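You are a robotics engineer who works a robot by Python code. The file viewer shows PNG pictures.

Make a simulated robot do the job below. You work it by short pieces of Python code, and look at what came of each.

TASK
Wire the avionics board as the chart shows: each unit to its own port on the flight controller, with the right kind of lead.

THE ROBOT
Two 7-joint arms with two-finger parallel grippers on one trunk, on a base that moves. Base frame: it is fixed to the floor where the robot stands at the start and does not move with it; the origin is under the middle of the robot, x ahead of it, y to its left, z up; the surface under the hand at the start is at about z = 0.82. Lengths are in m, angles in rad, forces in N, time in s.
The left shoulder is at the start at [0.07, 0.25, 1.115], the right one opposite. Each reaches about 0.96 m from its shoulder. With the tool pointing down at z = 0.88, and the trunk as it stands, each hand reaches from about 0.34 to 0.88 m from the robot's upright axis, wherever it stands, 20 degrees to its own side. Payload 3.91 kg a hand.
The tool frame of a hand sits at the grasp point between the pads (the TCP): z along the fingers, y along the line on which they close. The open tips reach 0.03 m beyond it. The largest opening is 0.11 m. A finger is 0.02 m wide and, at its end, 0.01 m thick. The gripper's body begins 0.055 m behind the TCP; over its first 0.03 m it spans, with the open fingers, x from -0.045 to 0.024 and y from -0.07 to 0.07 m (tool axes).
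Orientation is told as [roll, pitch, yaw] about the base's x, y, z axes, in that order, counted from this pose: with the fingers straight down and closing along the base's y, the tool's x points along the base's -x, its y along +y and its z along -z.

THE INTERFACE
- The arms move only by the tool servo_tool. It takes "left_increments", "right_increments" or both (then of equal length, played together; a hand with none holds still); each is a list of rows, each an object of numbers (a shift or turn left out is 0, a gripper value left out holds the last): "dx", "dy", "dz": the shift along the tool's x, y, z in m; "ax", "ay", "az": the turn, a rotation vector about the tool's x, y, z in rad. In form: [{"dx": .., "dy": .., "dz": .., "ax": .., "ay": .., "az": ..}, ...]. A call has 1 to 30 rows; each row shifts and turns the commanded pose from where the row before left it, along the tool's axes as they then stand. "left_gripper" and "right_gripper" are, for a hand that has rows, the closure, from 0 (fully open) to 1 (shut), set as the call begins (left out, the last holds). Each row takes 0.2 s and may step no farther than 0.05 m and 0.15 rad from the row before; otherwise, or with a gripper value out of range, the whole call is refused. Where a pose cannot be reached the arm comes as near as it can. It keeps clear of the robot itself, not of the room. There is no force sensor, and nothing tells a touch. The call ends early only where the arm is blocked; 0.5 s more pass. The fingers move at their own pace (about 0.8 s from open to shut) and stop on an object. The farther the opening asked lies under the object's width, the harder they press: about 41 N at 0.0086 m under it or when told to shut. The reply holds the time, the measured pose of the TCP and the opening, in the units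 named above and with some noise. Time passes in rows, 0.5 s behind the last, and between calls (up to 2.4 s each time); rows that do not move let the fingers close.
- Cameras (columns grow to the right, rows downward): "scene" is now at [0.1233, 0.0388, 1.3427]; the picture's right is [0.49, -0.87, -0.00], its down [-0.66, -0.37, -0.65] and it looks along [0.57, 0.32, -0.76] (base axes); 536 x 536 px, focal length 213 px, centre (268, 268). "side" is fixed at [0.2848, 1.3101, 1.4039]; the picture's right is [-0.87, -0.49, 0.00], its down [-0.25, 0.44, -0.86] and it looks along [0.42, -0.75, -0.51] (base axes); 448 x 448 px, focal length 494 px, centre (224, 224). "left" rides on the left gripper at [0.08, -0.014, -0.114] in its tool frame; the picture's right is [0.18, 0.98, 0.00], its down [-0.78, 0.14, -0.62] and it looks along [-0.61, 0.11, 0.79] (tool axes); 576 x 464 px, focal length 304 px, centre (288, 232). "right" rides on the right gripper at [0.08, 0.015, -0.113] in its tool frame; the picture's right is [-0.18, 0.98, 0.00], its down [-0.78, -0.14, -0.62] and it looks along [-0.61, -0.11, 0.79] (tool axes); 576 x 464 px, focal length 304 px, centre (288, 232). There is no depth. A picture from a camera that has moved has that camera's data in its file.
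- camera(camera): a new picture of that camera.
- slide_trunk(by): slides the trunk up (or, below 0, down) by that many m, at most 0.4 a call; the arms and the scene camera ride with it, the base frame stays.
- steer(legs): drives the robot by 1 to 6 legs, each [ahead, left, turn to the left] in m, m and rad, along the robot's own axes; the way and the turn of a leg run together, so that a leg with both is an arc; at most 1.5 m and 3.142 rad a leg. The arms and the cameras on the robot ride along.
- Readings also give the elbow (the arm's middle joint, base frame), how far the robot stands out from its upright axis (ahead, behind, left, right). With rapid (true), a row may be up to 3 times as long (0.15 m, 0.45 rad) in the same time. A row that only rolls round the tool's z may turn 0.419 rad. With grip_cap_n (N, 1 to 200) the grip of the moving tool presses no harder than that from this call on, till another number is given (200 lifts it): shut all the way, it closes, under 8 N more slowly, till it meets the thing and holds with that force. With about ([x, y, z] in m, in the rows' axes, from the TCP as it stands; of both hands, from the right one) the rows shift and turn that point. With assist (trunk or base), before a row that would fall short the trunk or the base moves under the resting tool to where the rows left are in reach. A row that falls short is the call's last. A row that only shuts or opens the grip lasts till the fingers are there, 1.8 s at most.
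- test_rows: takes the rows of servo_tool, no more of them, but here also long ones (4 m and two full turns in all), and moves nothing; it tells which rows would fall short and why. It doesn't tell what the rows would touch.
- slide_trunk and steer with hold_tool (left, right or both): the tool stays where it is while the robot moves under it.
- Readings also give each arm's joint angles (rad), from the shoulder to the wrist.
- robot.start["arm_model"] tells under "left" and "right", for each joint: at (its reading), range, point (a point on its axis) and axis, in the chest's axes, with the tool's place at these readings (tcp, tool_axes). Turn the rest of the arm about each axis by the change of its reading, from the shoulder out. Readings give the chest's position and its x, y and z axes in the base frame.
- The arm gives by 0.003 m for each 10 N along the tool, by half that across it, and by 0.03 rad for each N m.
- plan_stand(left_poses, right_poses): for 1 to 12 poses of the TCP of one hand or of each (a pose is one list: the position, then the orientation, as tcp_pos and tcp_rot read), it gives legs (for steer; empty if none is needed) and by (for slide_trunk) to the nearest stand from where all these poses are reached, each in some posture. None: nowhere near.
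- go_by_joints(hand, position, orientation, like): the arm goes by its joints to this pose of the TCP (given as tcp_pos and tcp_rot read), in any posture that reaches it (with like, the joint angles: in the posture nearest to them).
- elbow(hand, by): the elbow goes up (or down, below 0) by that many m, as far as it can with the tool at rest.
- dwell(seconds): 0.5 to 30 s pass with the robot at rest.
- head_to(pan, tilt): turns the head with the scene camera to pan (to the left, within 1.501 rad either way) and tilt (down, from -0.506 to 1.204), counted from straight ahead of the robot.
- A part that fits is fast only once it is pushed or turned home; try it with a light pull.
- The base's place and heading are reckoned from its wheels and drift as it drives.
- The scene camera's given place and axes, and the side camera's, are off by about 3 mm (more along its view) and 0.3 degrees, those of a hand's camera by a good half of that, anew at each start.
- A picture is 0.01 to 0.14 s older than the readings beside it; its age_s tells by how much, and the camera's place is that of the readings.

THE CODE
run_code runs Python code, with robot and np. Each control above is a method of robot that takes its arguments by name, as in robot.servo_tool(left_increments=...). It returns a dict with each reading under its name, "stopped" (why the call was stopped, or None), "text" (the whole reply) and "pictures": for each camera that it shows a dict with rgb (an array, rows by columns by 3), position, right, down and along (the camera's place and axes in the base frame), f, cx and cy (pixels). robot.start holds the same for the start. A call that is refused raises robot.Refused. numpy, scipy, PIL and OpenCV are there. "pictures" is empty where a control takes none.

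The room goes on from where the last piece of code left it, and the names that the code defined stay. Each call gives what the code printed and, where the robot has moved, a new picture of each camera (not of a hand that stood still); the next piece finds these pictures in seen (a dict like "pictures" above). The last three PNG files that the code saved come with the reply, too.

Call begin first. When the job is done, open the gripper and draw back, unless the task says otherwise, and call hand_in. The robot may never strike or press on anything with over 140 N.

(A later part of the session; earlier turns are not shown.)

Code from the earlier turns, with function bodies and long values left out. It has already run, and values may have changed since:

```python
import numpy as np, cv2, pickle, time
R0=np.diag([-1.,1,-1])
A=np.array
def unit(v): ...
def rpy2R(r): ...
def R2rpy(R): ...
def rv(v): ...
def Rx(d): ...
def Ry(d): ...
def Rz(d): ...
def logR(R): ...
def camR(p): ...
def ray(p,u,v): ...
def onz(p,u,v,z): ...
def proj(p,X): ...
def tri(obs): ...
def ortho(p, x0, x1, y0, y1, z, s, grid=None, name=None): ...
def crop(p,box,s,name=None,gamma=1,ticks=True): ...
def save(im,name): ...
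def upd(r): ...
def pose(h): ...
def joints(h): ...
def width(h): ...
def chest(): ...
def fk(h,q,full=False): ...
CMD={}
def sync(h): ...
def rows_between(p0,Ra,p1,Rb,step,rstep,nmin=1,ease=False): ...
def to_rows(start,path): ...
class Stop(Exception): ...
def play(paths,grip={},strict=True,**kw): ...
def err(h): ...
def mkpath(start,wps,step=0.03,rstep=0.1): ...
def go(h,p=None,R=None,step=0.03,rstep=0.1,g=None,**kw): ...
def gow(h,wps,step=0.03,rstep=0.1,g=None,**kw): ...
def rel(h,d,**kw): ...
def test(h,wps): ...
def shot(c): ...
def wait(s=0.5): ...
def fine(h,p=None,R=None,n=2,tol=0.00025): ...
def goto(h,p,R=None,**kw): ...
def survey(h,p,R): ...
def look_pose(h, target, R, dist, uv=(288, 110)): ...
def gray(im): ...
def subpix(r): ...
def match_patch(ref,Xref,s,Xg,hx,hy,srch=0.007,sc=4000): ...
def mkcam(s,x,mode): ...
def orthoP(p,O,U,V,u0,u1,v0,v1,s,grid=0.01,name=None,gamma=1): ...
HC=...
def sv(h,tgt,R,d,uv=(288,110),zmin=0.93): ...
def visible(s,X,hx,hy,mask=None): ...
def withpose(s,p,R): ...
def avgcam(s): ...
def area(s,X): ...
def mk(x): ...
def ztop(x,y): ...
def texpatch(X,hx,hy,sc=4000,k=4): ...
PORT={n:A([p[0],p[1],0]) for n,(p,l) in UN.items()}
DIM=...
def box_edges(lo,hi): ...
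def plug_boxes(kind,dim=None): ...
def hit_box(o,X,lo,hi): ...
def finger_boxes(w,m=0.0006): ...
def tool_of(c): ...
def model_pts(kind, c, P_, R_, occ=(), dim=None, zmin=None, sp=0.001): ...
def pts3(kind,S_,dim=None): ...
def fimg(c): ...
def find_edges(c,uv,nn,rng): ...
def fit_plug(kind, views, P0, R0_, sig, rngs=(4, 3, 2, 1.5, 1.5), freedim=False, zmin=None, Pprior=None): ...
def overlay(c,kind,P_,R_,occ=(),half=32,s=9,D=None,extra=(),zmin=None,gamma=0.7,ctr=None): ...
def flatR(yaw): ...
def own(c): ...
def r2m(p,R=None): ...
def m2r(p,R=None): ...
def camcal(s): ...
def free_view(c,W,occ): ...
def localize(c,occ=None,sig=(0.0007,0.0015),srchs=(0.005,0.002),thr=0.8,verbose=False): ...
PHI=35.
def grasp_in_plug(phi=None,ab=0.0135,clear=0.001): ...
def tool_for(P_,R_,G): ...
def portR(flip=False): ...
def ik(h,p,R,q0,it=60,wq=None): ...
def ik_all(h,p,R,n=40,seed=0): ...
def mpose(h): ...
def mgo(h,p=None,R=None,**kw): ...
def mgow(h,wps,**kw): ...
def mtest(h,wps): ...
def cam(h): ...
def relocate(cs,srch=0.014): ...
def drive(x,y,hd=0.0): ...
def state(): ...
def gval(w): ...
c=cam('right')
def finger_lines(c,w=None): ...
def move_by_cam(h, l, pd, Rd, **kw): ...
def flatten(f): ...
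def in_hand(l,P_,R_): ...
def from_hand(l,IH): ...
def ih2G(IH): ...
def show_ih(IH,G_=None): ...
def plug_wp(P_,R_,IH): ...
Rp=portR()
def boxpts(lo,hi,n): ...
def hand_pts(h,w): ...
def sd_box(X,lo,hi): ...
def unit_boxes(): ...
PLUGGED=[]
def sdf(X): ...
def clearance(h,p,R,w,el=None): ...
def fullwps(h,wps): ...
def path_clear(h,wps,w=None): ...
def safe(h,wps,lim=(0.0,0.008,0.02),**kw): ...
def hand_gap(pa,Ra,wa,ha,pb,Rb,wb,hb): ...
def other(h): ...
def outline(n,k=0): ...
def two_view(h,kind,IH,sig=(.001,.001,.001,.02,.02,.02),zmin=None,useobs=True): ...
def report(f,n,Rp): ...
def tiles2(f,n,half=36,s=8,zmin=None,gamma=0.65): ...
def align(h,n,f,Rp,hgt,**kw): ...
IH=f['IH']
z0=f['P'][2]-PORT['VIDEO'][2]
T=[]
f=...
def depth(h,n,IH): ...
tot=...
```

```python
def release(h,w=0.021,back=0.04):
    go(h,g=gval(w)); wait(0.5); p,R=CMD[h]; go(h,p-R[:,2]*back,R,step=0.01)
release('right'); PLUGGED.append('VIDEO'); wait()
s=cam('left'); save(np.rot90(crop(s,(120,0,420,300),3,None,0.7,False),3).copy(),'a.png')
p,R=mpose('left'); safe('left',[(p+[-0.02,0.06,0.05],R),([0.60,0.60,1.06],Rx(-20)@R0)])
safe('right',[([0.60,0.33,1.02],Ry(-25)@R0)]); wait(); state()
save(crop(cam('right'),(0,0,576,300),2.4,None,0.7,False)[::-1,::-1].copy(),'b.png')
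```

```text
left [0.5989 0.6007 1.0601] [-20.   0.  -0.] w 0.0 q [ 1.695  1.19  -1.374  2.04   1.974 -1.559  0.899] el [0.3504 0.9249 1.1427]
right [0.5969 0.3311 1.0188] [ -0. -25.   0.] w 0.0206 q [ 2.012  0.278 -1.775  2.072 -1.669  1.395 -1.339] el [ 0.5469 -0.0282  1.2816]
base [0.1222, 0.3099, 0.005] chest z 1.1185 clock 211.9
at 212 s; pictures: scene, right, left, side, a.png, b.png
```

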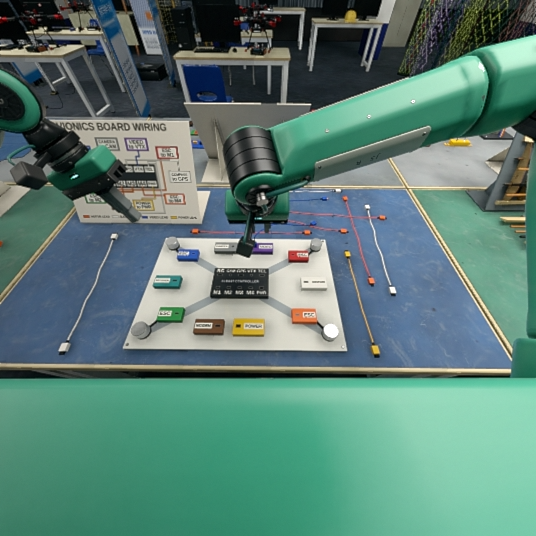

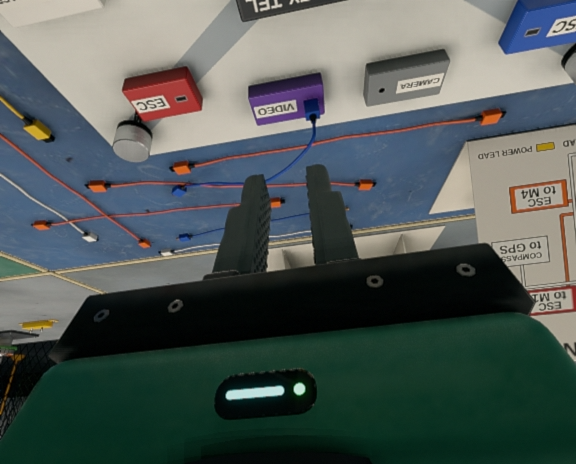

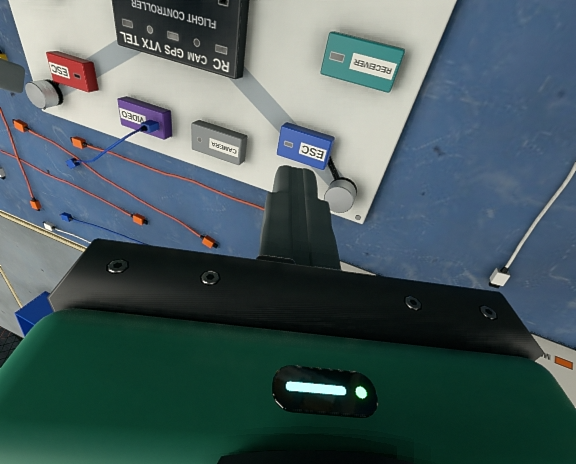

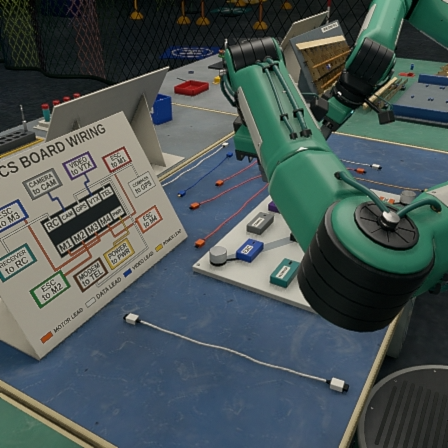

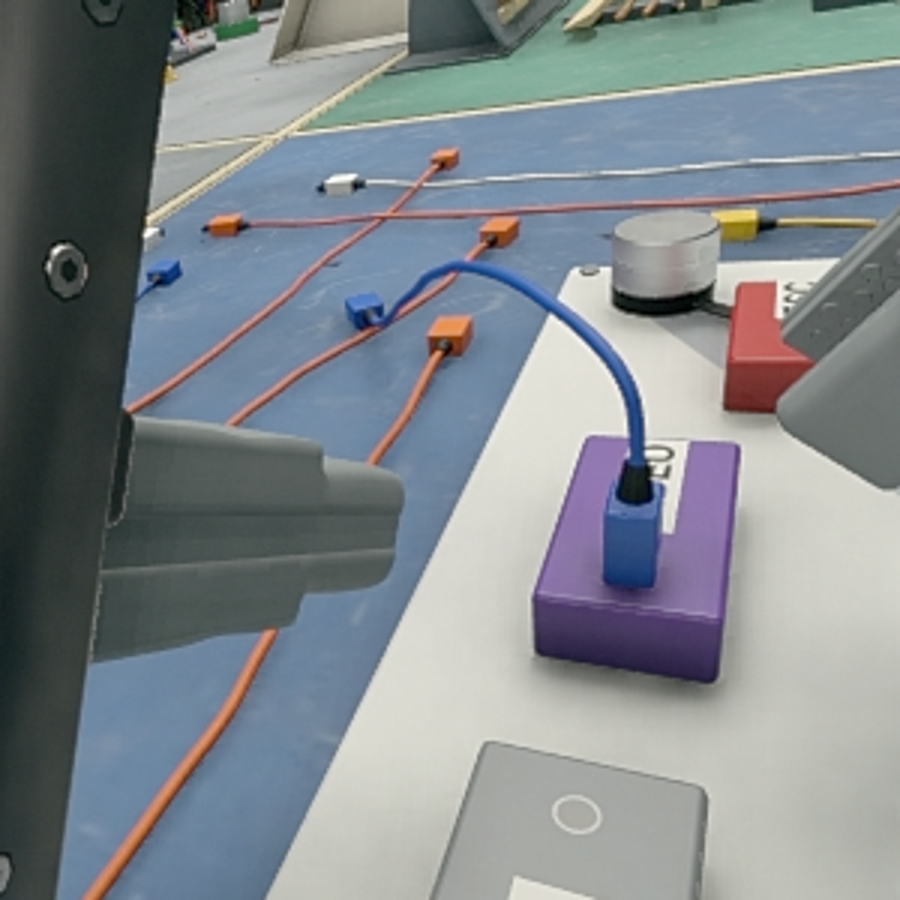

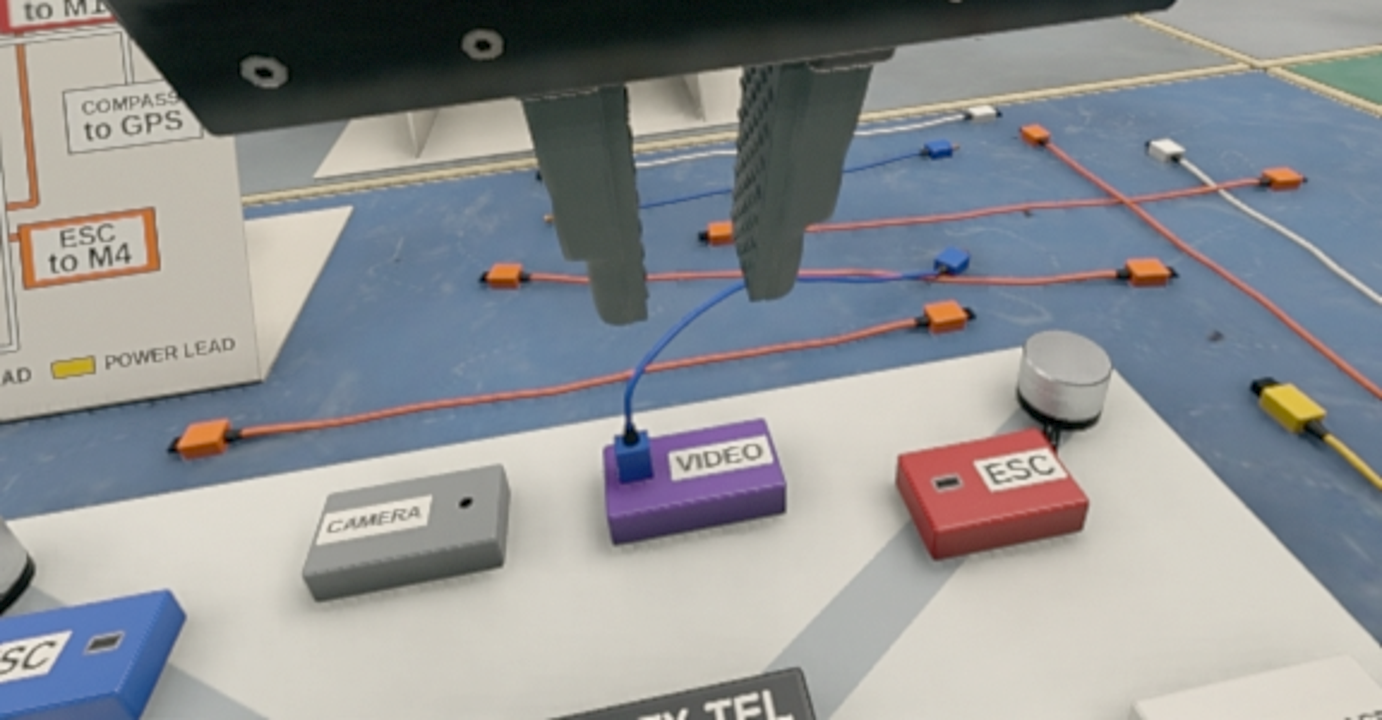

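```python
safe('right',[([0.60,0.10,1.08],R0)])
R=Rz(-110)@Ry(-20)@R0
safe('left',[([0.42,0.62,1.02],Rz(-60)@R0),([0.36,0.62,0.98],R)],g=0); wait()
c=cam('left'); save(crop(c,(0,0,576,320),2.2,None,0.6,False)[::-1,::-1].copy(),'a.png')
orthoP(c,A([0.122,0.31+0.08,0]),A([1.,0,0]),A([0,0,-1.]),-0.2,0.4,-1.2,-0.2,1100,0.05,'b.png',0.6); state()
```

```text
Traceback (most recent call last):
  File "code31", line 4, in <module>
    safe('left',[([0.42,0.62,1.02],Rz(-60)@R0),([0.36,0.62,0.98],R)],g=0); wait()
    ~~~~^^^^^^^^^^^^^^^^^^^^^^^^^^^^^^^^^^^^^^^^^^^^^^^^^^^^^^^^^^^^^^^^^
Stop: left hand would fall short: row 1, 2 (row 1: joint 4 at its end (1 is at the shoulder); short by 0.019 m and 0.105 rad; the last pose is in reach with the trunk moved by -0.15 m; with assist the robot looks for a place from which the rows are in reach)
at 214 s; pictures: scene, right, side
```

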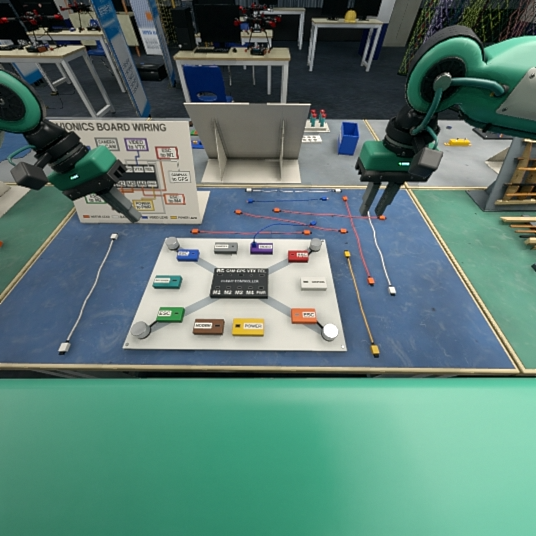

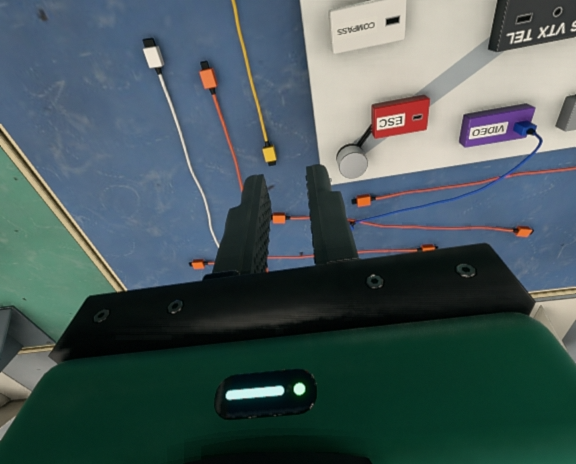

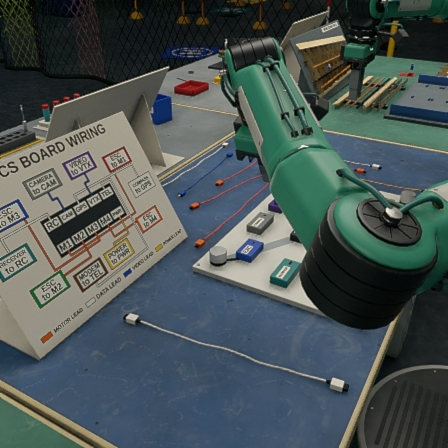

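```python
R=Rz(-125)@Ry(-25)@R0
safe('left',[([0.50,0.72,1.02],Rz(-60)@R0),([0.38,0.76,0.97],R)],g=0); wait()
c=cam('left'); save(crop(c,(0,0,576,320),2.2,None,0.6,False)[::-1,::-1].copy(),'a.png')
orthoP(c,A([0.122,0.31+0.08,0]),A([1.,0,0]),A([0,0,-1.]),-0.2,0.4,-1.2,-0.2,1100,0.05,'b.png',0.6); state()
```

```text
left [0.3816 0.7591 0.9709] [  -0.  -25. -125.] w 0.1098 q [ 1.639  1.897 -1.522  2.29   2.056 -1.754 -1.731] el [0.0774 0.9468 1.1084]
right [0.5966 0.1014 1.0811] [-0. -0. -0.] w 0.0206 q [ 2.075  0.869 -1.726  2.046 -1.185  1.632 -1.974] el [ 0.4341 -0.2309  1.2401]
base [0.1222, 0.3099, 0.005] chest z 1.1125 clock 219.9
at 220 s; pictures: scene, left, side, a.png, b.png
```

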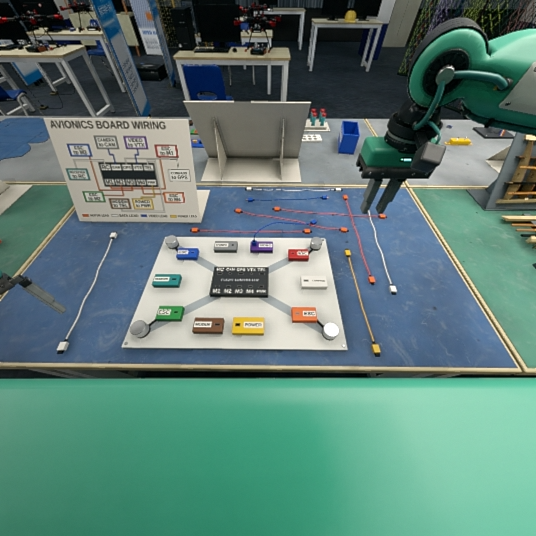

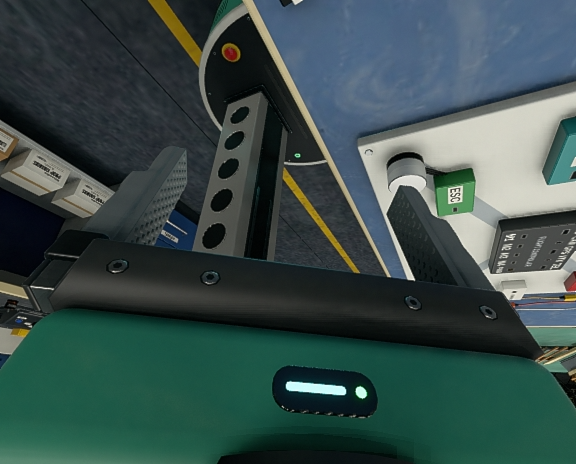

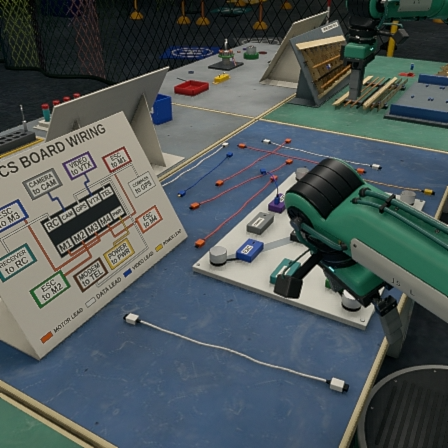

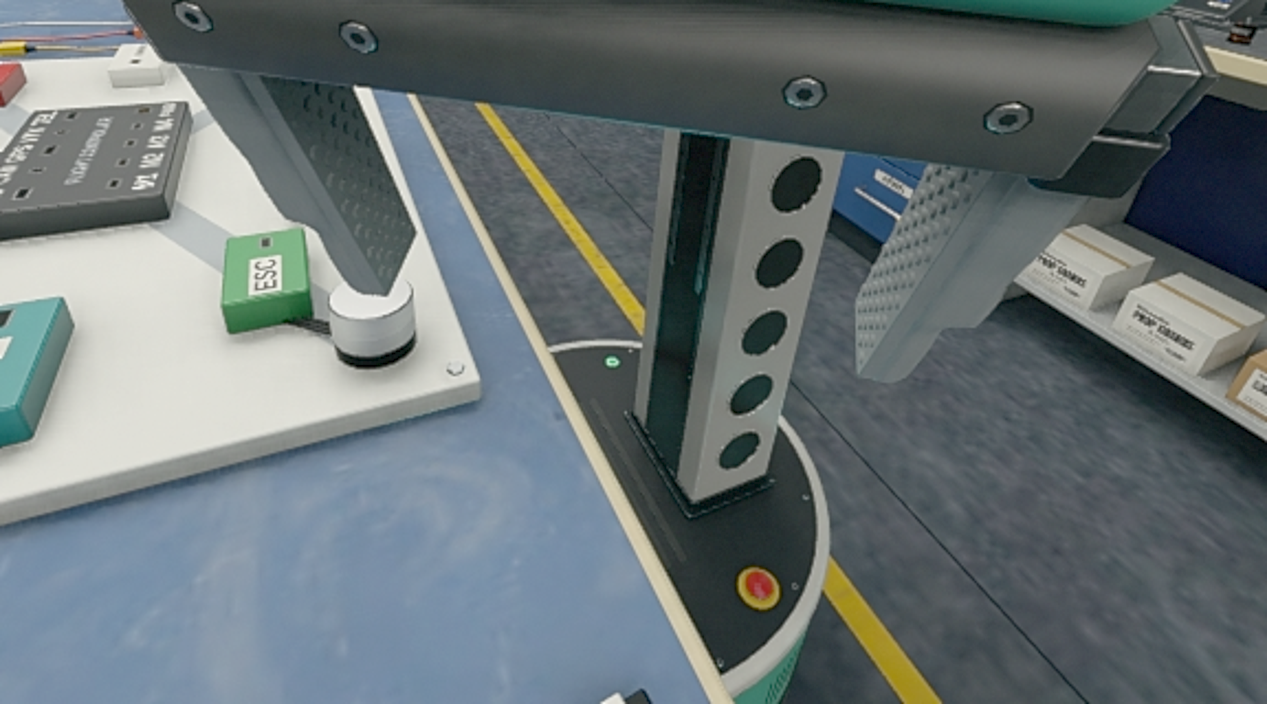

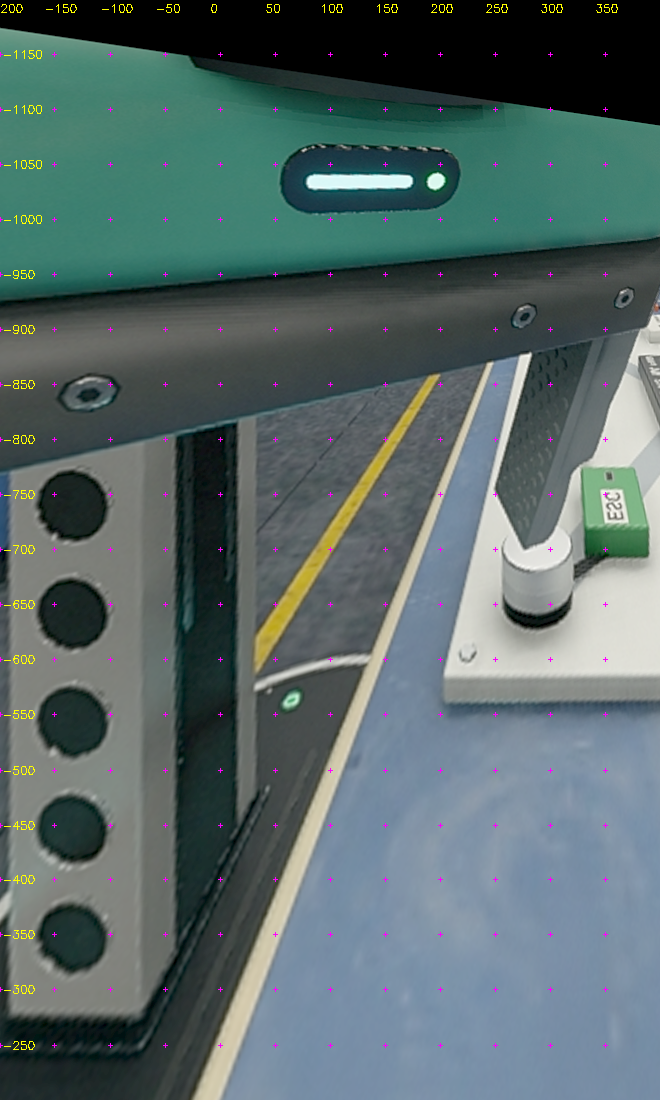

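```python
R=Rz(-125)@Ry(-50)@R0
safe('left',[([0.40,0.78,0.96],R)]); wait()
c=cam('left'); save(crop(c,(0,0,576,320),2.2,None,0.6,False)[::-1,::-1].copy(),'a.png')
orthoP(c,A([0.122,0.31+0.16,0]),A([1.,0,0]),A([0,0,-1.]),-0.2,0.4,-1.3,-0.7,1300,0.05,'b.png',0.6); state()
```

```text
left [0.4003 0.7803 0.9609] [  -0.  -50. -125.] w 0.1098 q [ 1.555  1.794 -1.634  2.007  2.349 -1.826 -1.897] el [0.1179 0.9563 1.1101]
right [0.5966 0.1015 1.0812] [-0. -0. -0.] w 0.0206 q [ 2.075  0.871 -1.726  2.047 -1.185  1.632 -1.972] el [ 0.4295 -0.2343  1.2423]
base [0.1222, 0.3099, 0.005] chest z 1.1125 clock 221.7
at 222 s; pictures: scene, left, side, a.png, b.png
```

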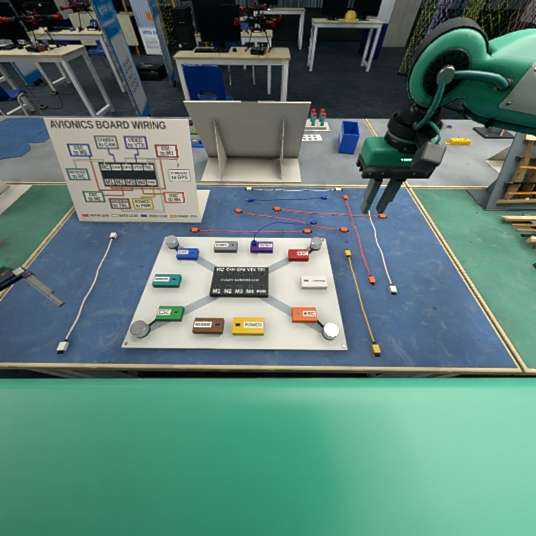

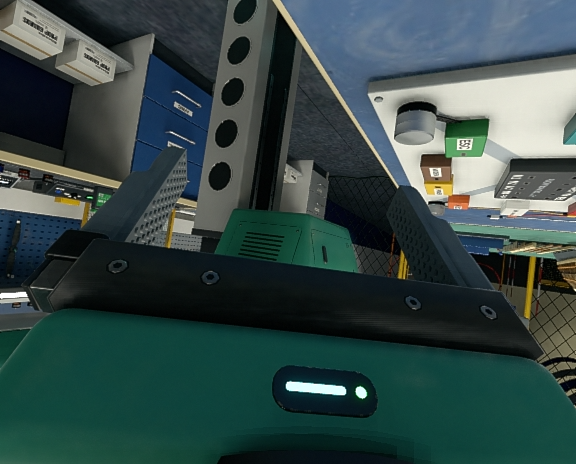

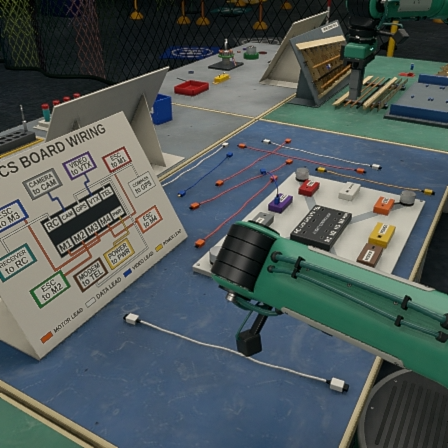

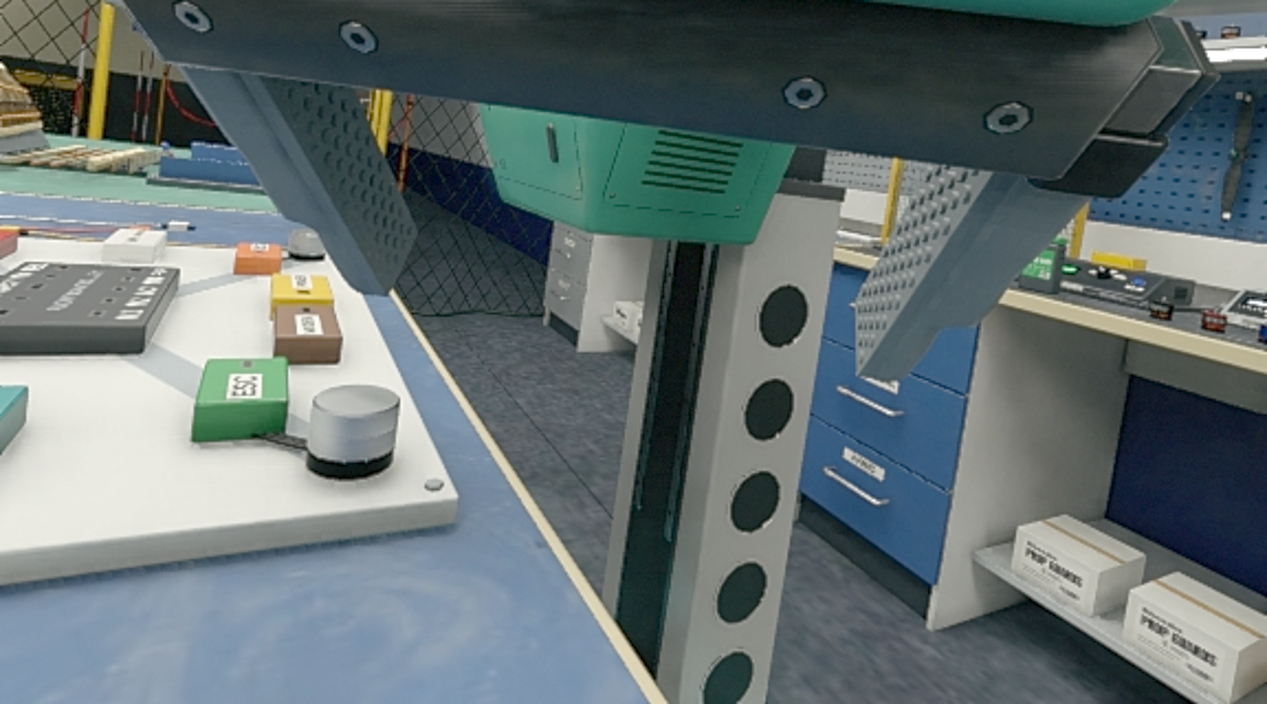

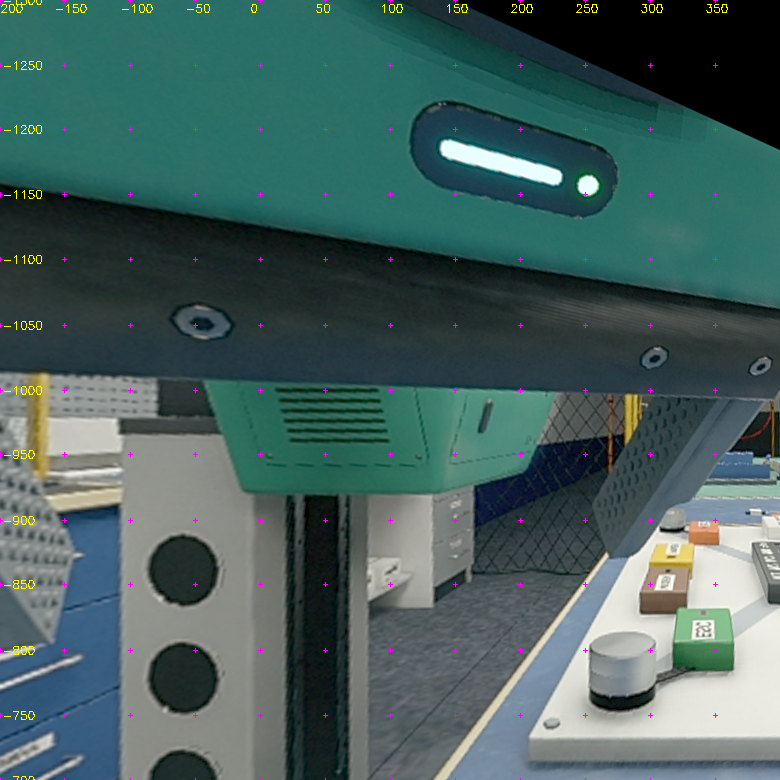

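```python
safe('left',[([0.45,0.76,1.03],Rz(-70)@Ry(-15)@R0),([0.50,0.56,1.03],Ry(5)@R0)])
safe('right',[([0.50,0.22,1.05],Ry(5)@R0)],g=0)
drive(0.21,0.33); wait(1); relocate([cam('left'),cam('right')])
lib=r'''
ZP=0.8250
def grasp_in_plug(phi=None,ab=0.0130,clear=0.0004):
    phi=PHI if phi is None else phi; Rpt=Ry(-phi)
    corner=A([-DIM['body'][0]/2+clear,0,-ab]); return corner-Rpt@A([-0.01,0,0.03]),Rpt
G=grasp_in_plug()
def look_fit(h,kind,P_,R_,sig,rngs=(5,3,2,1.5)):
    l=localize(cam(h)); f=fit_plug(kind,[(l,own(l))],A(P_,float),R_,list(sig),rngs=rngs); f['l']=l
    a=f['R'][:,2]
    print(' loc',l['loc'][:3],'P',f['P'],'yaw %.1f pitch %.1f roll %.1f'%(np.degrees(np.arctan2(a[1],a[0])),np.degrees(np.arcsin(a[2])),np.degrees(np.arcsin(f['R'][2,1]))),f['rms'],f['n'])
    return f
def tile1(f,half=45,s=7,gamma=0.55): return overlay(f['l'],f['kind'],f['P'],f['R'],own(f['l']),half=half,s=s,gamma=gamma)
def hover(h,kind,P_,yaw,via=(),w=0.028,hgt=0.025,G_=None):
    G_=G if G_ is None else G_; R_=flatR(yaw); p,R=tool_for(A(P_,float),R_,G_)
    safe(h,list(via)+[(p+[0,0,0.075],R)],g=gval(w)); safe(h,[(p+[0,0,hgt],R)],step=0.015); fine(h); wait()
    return look_fit(h,kind,P_,R_,[.0004,.005,.005,.15,.02,.02],rngs=(8,5,3,2,1.5))
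def grab(h,f,G_=None,zp=None):
    G_=G if G_ is None else G_; zp=ZP if zp is None else zp; kind=f['kind']; T=[]
    P_,R_=flatten(f); P_[2]=zp; p,R=tool_for(P_,R_,G_); move_by_cam(h,f['l'],p+[0,0,0.004],R,step=0.008); wait()
    f=look_fit(h,kind,P_,R_,[.0002,.002,.002,.05,.01,.01],(4,2,1.5)); T.append(tile1(f,36,6))
    P2,R2=flatten(f); P2[2]=zp
    if np.linalg.norm(P2-P_)>0.003 or f['rms'][0]>0.9: save(np.hstack(T),'a.png'); raise Stop('plug moved or poor fit')
    P_=P2; R_=R_@rv(logR(R_.T@R2)/2); p,R=tool_for(P_,R_,G_); move_by_cam(h,f['l'],p,R,step=0.004); wait()
    l=localize(cam(h)); e=tool_of(l)[0]-p; print(' at grasp off mm',np.round(e*1000,2))
    if abs(e[2])>0.0009 or np.linalg.norm(e)>0.0013: move_by_cam(h,l,p,R,step=0.004); wait(); l=localize(cam(h)); print(' again',np.round((tool_of(l)[0]-p)*1000,2))
    go(h,g=1.0); wait(0.8); print(' width',width(h))
    f=look_fit(h,kind,P_,tool_of(cam(h))[1]@G_[1].T,[.0002,.002,.002,.01,.02,.01],(3,2,1.5)); T.append(tile1(f,36,6))
    IH=in_hand(f['l'],f['P'],f['R']); show_ih(IH,G_); save(np.hstack(T),'a.png')
    return f,IH
'''
exec(lib); open('lib10.py','w').write(lib)
safe('left',[([0.58,0.68,1.08],R0)],g=1)
f=hover('right','video',[0.9335,0.389,ZP],90,via=[([0.80,0.28,1.02],Rz(-55)@Ry(25)@R0)]); save(tile1(f,60,7),'a.png'); state()
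```

```text
None [0.2103, 0.3312, -0.003]
(11, 0.02, array([-0.14, -1.72,  0.61, -0.31, -0.06, -0.66]), ['FC', 'RECEIVER', 'blue'])
(18, 0.03, array([-0.18,  0.04,  0.17, -1.04,  1.21, -0.43]), ['CAMERA', 'COMPASS', 'FC', 'VIDEO', 'red'])
WOFF {'d': array([-0.0006, -0.001 ,  0.0001]), 'yaw': np.float64(-0.004923548135796978)}
 loc (0, 0, array([0., 0., 0.])) P [0.9342 0.3888 0.825 ] yaw 92.7 pitch 0.4 roll -0.4 [0.35] [82]
left [0.5794 0.68   1.0805] [-0. -0. -0.] w 0.0 q [ 1.756  1.356 -1.241  2.309  1.955 -1.909  1.03 ] el [0.376  0.9673 1.1427]
right [0.9323 0.3571 0.87  ] [  0.  55. -90.] w 0.0284 q [ 1.415  0.344 -1.66   1.105 -0.73   0.838 -1.253] el [ 0.6553 -0.0365  1.0543]
base [0.2101, 0.3312, -0.003] chest z 1.115 clock 240.5
at 241 s; pictures: scene, right, left, side, a.png
```

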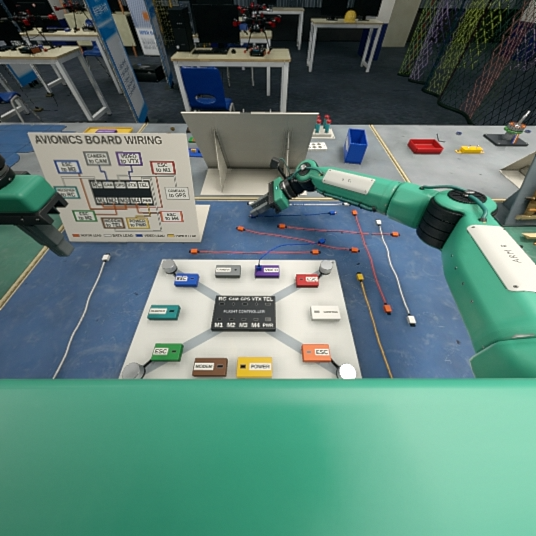

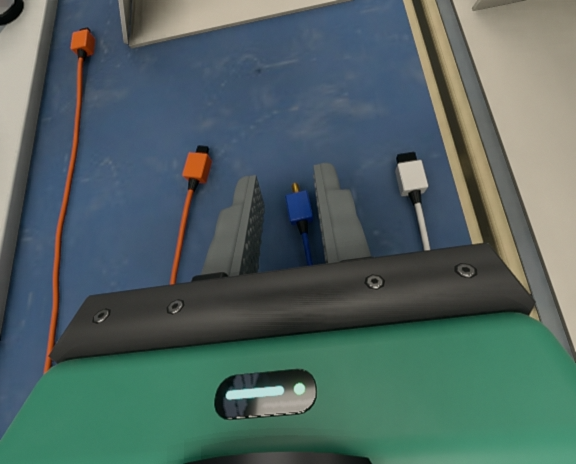

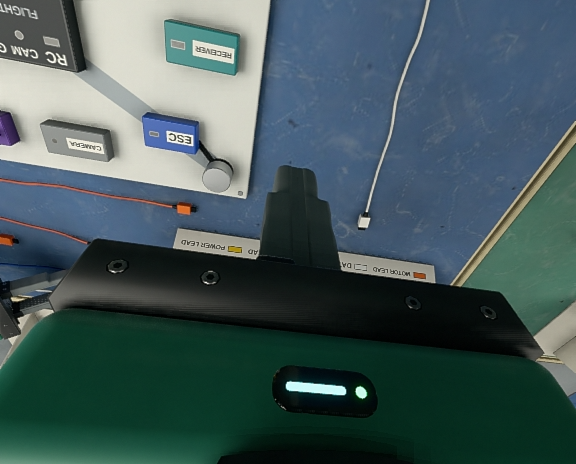

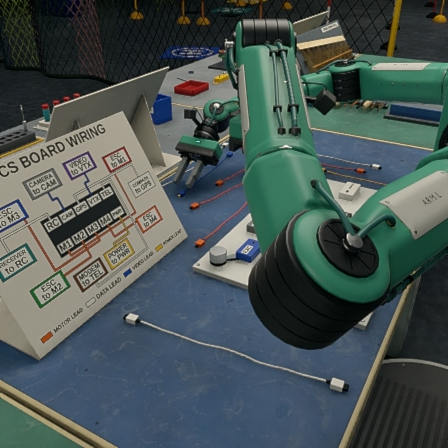

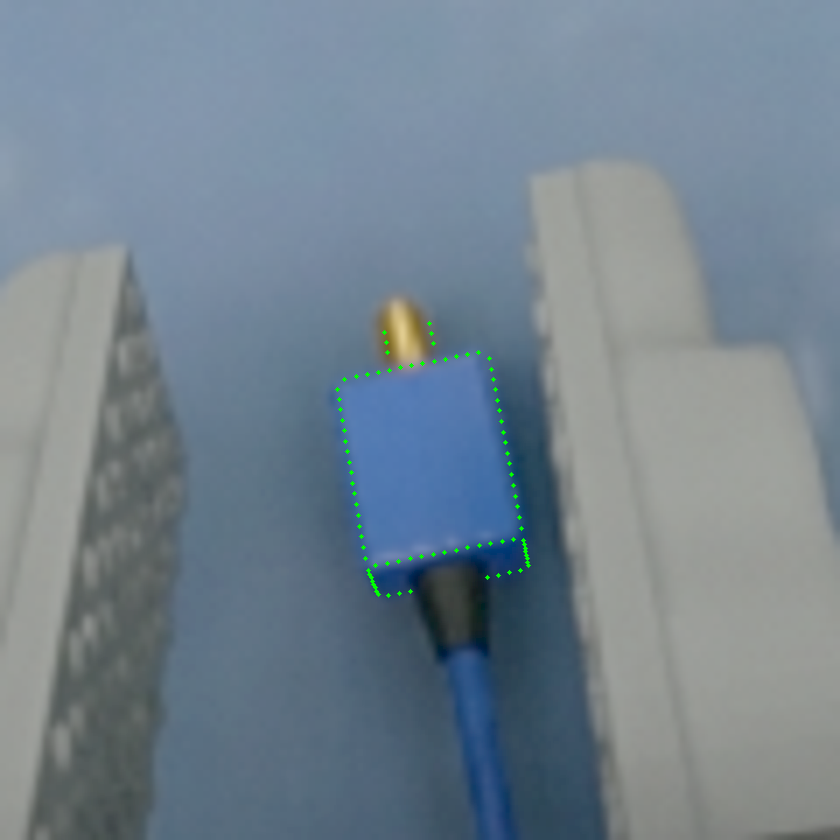

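```python
f,IH=grab('right',f); P1,R1=f['P'],f['R']; X=PORT['CAMERA']
def slerp(Ra,Rb,t): return Ra@rv(logR(Ra.T@Rb)*t)
wps=[plug_wp(P1+[0,0,0.04],R1,IH),plug_wp([0.88,0.46,0.90],slerp(R1,Rp,0.3),IH),plug_wp([0.78,0.47,0.90],slerp(R1,Rp,0.8),IH),plug_wp([0.71,0.43,0.89],Rp,IH),plug_wp(X+[0,0,0.018],Rp,IH)]
print(mtest('right',wps),path_clear('right',wps))
safe('right',wps,step=0.015,rstep=0.08); wait(); state()
f=two_view('right','video',IH,useobs=False,sig=(.0003,.001,.001,.02,.02,.02)); report(f,'CAMERA',Rp); save(tiles2(f,'CAMERA',44,8),'b.png')
```

```text
loc (0, 0, array([0., 0., 0.])) P [0.9338 0.388  0.825 ] yaw 96.4 pitch 0.1 roll -0.5 [0.67] [85]
 at grasp off mm [ 0.45 -0.21 -0.11]
 width 0.0128
 loc (0, 0, array([0., 0., 0.])) P [0.9336 0.3879 0.825 ] yaw 94.5 pitch 0.3 roll 0.1 [0.31] [31]
  tcp in plug (u,w,a) mm [ 21.03   0.8  -32.04] nominal [ 21.15   0.   -31.84] turn deg [-0.02 -0.2   0.01]
every row is in reach {'finger': (0.0107, 'table'), 'body': (0.0322, 'table'), 'arm': (0.0686, 'stand')}
left [0.5794 0.6801 1.0805] [-0. -0. -0.] w 0.0 q [ 1.773  1.354 -1.267  2.311  1.951 -1.901  1.028] el [0.3797 0.9644 1.144 ]
right [0.6608 0.419  0.8988] [  0. -35.  -1.] w 0.0125 q [ 2.14  -0.175 -2.152  2.04  -1.897  1.087 -0.826] el [0.6123 0.1664 1.3188]
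base [0.2101, 0.3312, -0.003] chest z 1.1165 clock 252.7
 loc [(4, 0.05, array([-0.52,  0.56,  0.63, -0.18, -0.22,  0.2 ]))] rms [0.45] n [54]
 front-port mm [-1.14  1.32 16.98] tip [-1.22  1.37  9.48] tilt deg [ 0.36  0.63 -0.36]
  tcp in plug (u,w,a) mm [ 21.3   -0.49 -31.56] nominal [ 21.15   0.   -31.84] turn deg [ 0.21 -0.6  -0.33]
at 253 s; pictures: scene, right, side, a.png, b.png
```

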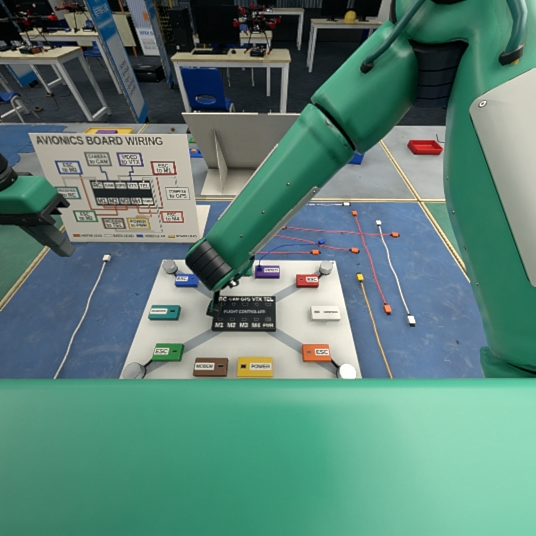

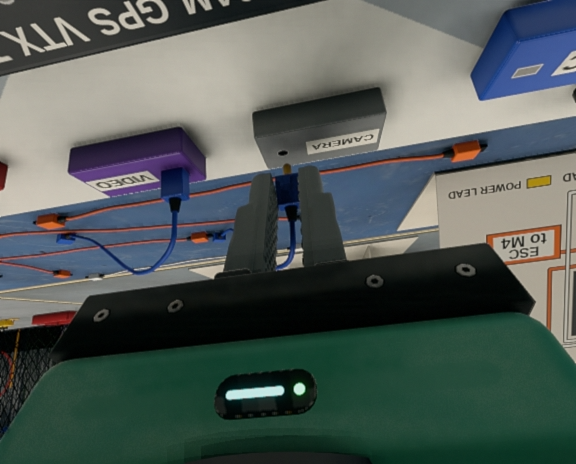

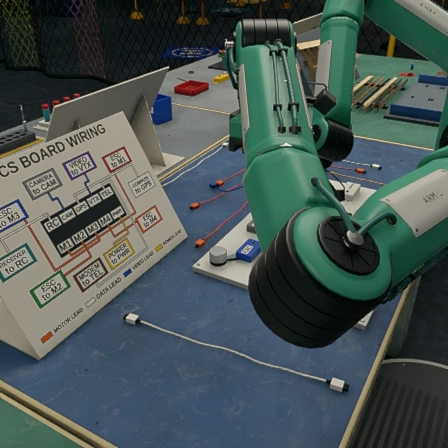

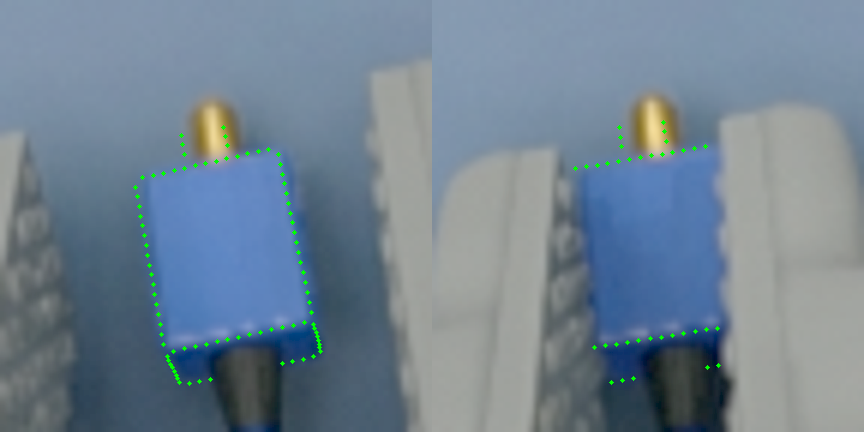

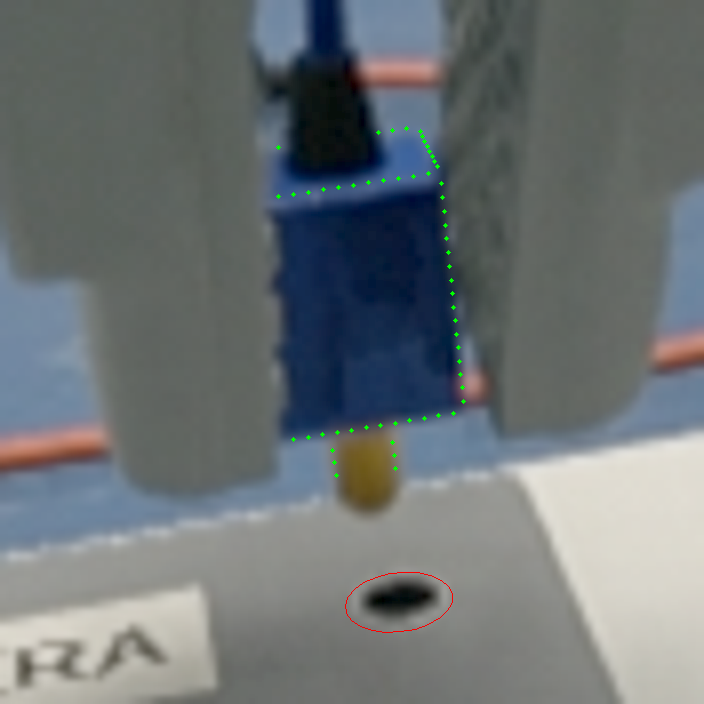

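```python
lib=r'''
def show_ih(IH,G_=None):
    Gn=G if G_ is None else G_; Pn=-Gn[1].T@Gn[0]; Rn=Gn[1].T
    print('  plug off nominal grip (u,w,a) mm',np.round(Rn.T@(IH[0]-Pn)*1000,2),'turn deg',np.round(np.degrees(logR(Rn.T@IH[1])),2))
def obs_cands(ho,X,hp,zmin=0.92,dists=(0.21,0.25,0.30),side=None,top=5,yaws=(-30,-20,-10,0,10,20,30)):
    sg=1 if ho=='left' else -1; sg=sg if side is None else side; out=[]; c_,Rc=chest()
    for d in dists:
      for tilt in (50,60,70):
        for yw in yaws:
          for uv in ((288,90),(200,90),(376,90)):
            R=Rz(yw)@Rx(-sg*tilt)@R0; p=look_pose(ho,X+[0,0,0.012],R,d,uv); cp=p+R@HC[ho][0]; v=unit(cp-X); el=np.degrees(np.arcsin(v[2])); az=np.degrees(np.arctan2(-v[0],abs(v[1])))
            if p[2]<zmin or el>46 or el<22 or abs(az)>35: continue
            cl=clearance(ho,p,R,0.0)
            if min(cl['finger'][0],cl['body'][0])<0.025 or cl['arm'][0]<0.035: continue
            gp=hand_gap(p,R,0,ho,hp[0],hp[1],0.02,other(ho))
            if gp<0.035: continue
            out.append((d*100+abs(az)*0.15+abs(el-32)*0.2+abs(uv[0]-288)*0.01+abs(yw)*0.02,p,R,d,round(el),round(az),yw,tilt))
    out.sort(key=lambda o:o[0]); res=[]
    for o in out:
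        q=ik(ho,*m2r(o[1],o[2]),joints(ho))
        if q is None: continue
        res.append(o)
        if len(res)>=top: break
    return res
def observe(ho,X,**kw):
    for o in obs_cands(ho,X,mpose(other(ho)),**kw):
        p,R=o[1],o[2]; pre=p-R[:,2]*0.05+[0,0,0.04]; wps=[(pre,R),(p,R)]
        try:
            gp=min(hand_gap(a,b,width(ho),ho,*mpose(other(ho)),0.02,other(ho)) for a,b in mkpath(r2m(*CMD[ho]),wps,0.03,0.2))
            if gp<0.025: raise Stop('hands %.3f'%gp)
            safe(ho,wps,g=1.0,lim=(0.02,0.02,0.025)); wait(0.8); print(' observer',o[1],o[3:]); return True
        except Stop as e: print(' cand fails',str(e)[:160])
    return False
def unobserve(ho):
    p,R=r2m(*CMD[ho]); safe(ho,[(p-R[:,2]*0.05+[0,0,0.05],R)])
def push(h,n,IH,z0,maxlag=0.0085,step=0.003):
    tot=0; log=[]; last=None
    for k in range(14):
        dz=step if (last is None or last>0.0012) else 0.001
        rel(h,[0,0,-dz],step=0.0015); wait(); tot+=dz; d,l=depth(h,n,IH); lag=d[2]-(z0-tot); log.append((round((z0-tot)*1000,1),np.round(d*1000,2).tolist(),l['loc'][0]))
        if last is not None and d[2]<0.0012 and last-d[2]<0.00015: break
        if lag>maxlag: break
        last=d[2]
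    for x in log: print('   ',x)
    return d,lag
def finish(h,n,IH,d,lag):
    rel(h,[0,0,lag+0.001],step=0.002); wait(); d2,l=depth(h,n,IH); rel(h,[0,0,-0.001]); print(' after light pull',np.round(d2*1000,2))
    return abs(d2[2]-d[2])<0.0004
def insert(h,n,f,Rp,useobs=True,w=0.021,back=0.04,dorelease=True):
    kind=f['kind']; sg=(.0003,.0003,.0003,.006,.006,.006) if useobs else (.0001,.0003,.0003,.003,.003,.003)
    align(h,n,f,Rp,0.0105); f=two_view(h,kind,f['IH'],sig=sg,useobs=useobs)
    for k in range(4):
        align(h,n,f,Rp,0.0092); f=two_view(h,kind,f['IH'],sig=sg,useobs=useobs); e=f['P']+f['R'][:,2]*0.0075-PORT[n]
        if np.linalg.norm(e[:2])<0.0006: break
    report(f,n,Rp); T=[tiles2(f,n,28,7)]; IH=f['IH']
    d,lag=push(h,n,IH,f['P'][2]-PORT[n][2])
    f2=two_view(h,kind,IH,sig=sg,zmin=0.852,useobs=useobs); report(f2,n,Rp); T.append(tiles2(f2,n,28,7)); save(np.vstack(T) if useobs else np.hstack(T),'a.png')
    if d[2]>0.0012:
        rel(h,[0,0,lag],step=0.002); print('NOT SEATED'); return False,f2
    ok=finish(h,n,IH,d,lag)
    if ok and dorelease: release(h,w,back); PLUGGED.append(n)
    return ok,f2
'''
exec(lib); open('lib11.py','w').write(lib)
show_ih(IH); IH1=f['IH']; show_ih(IH1)
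print(observe('left',PORT['CAMERA'],zmin=0.905))
f=two_view('right','video',IH1); report(f,'CAMERA',Rp); save(tiles2(f,'CAMERA',44,8),'a.png')
```

```text
plug off nominal grip (u,w,a) mm [ 0.22 -0.8   0.28] turn deg [ 0.02  0.2  -0.01]
  plug off nominal grip (u,w,a) mm [ 0.17  0.49 -0.05] turn deg [-0.21  0.6   0.33]
 observer [0.7359 0.4728 0.9346] (0.21, 39, 2, -10, 70)
True
 loc [(3, 0.04, array([-0.53,  0.5 ,  0.65, -0.11, -0.23,  0.17])), (3, 0.07, array([-0.16,  0.92, -0.39,  0.17,  0.19, -1.07]))] rms [0.46, 0.71] n [53, 25]
 front-port mm [-1.24  1.07 17.25] tip [-1.16  1.13  9.75] tilt deg [ 0.49 -0.63 -1.83]
  plug off nominal grip (u,w,a) mm [ 0.02  0.4  -0.05] turn deg [-0.35 -0.67  1.79]
at 257 s; pictures: scene, left, side, a.png
```

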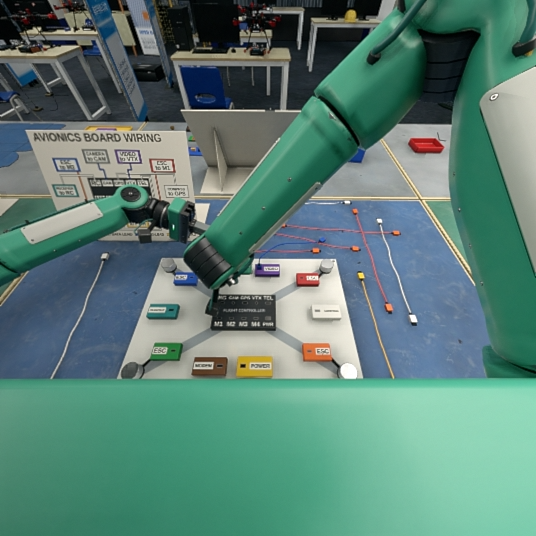

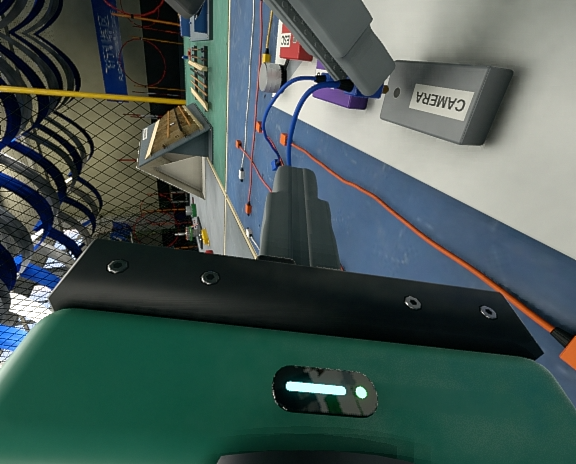

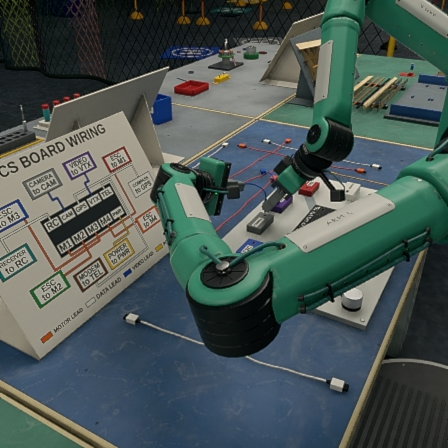

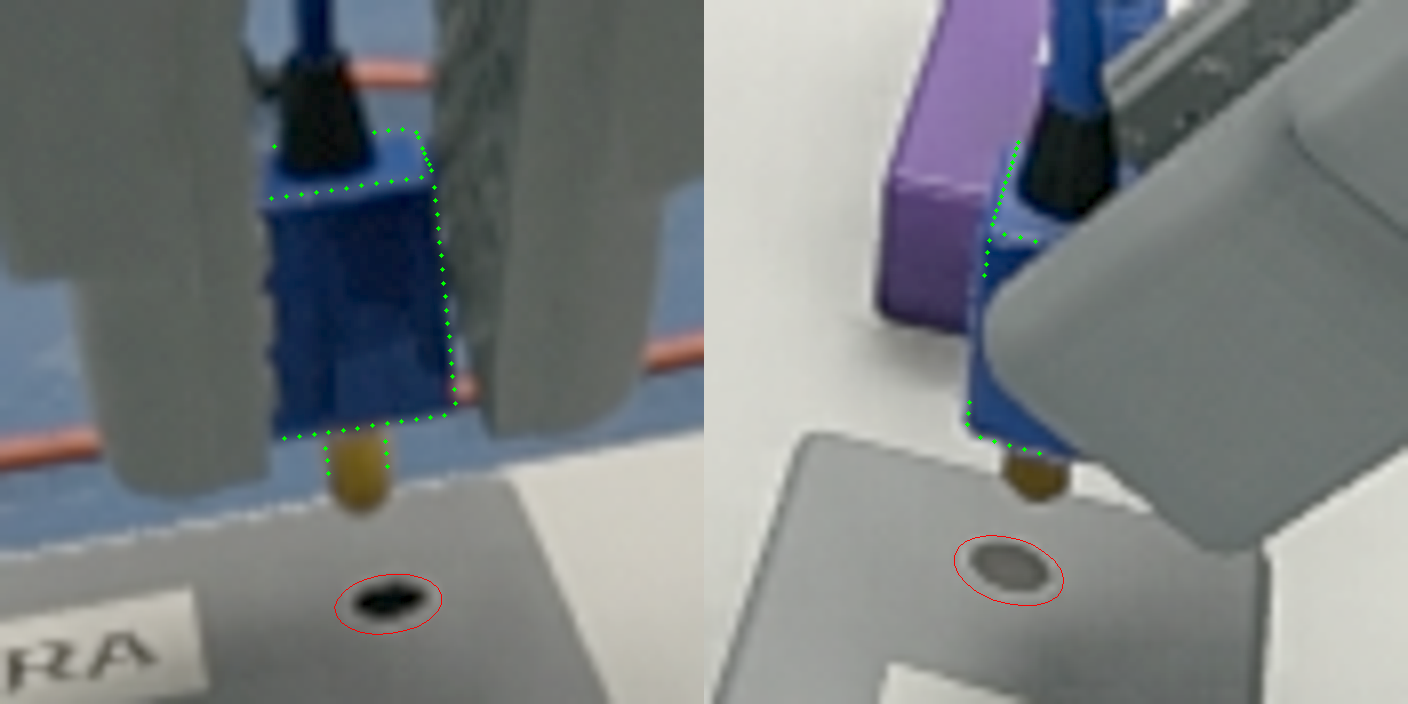

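```python
SG2=(.001,.001,.001,.006,.015,.004)
f=two_view('right','video',IH1,sig=SG2); report(f,'CAMERA',Rp)
ok,f2=insert('right','CAMERA',f,Rp); print(ok)
```

```text
loc [(3, 0.04, array([-0.53,  0.5 ,  0.65, -0.12, -0.23,  0.17])), (3, 0.07, array([-0.17,  0.92, -0.4 ,  0.17,  0.19, -1.06]))] rms [0.51, 0.43] n [56, 21]
 front-port mm [-1.12  1.1  17.15] tip [-1.1   1.16  9.65] tilt deg [ 0.43 -0.18 -0.4 ]
  plug off nominal grip (u,w,a) mm [-0.11  0.43  0.04] turn deg [-0.29 -0.21  0.37]
 loc [(3, 0.06, array([-0.61,  0.51,  0.26,  0.12,  0.07,  0.01])), (3, 0.05, array([-0.12,  0.91, -0.34,  0.12,  0.17, -1.2 ]))] rms [0.52, 0.65] n [56, 21]
 front-port mm [ 0.25 -0.43  9.26] tip [ 0.26 -0.44  1.76] tilt deg [-0.06 -0.11  0.08]
  plug off nominal grip (u,w,a) mm [-0.33  0.4   0.23] turn deg [-0.31 -0.08  0.45]
    (np.float64(6.3), [0.13, -0.13, 7.76], 4)
    (np.float64(3.3), [0.1, -0.06, 6.24], 4)
    (np.float64(0.3), [0.13, -0.06, 4.3], 4)
    (np.float64(-2.7), [0.09, 0.01, 1.06], 4)
    (np.float64(-3.7), [0.09, 0.01, 1.03], 4)
 loc [(4, 0.02, array([-0.55,  0.27, -0.1 ,  0.13,  0.34, -0.15])), (3, 0.06, array([-0.14,  0.93, -0.37,  0.17,  0.18, -1.15]))] rms [0.44, 0.42] n [40, 21]
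 front-port mm [0.23 0.03 0.74] tip [ 0.26  0.03 -6.76] tilt deg [-0.01 -0.26  0.04]
  plug off nominal grip (u,w,a) mm [-0.46  0.42  0.52] turn deg [-0.34  0.07  0.41]
 after light pull [ 0.18 -0.05  1.01]
True
at 269 s; pictures: scene, right, side, a.png
```

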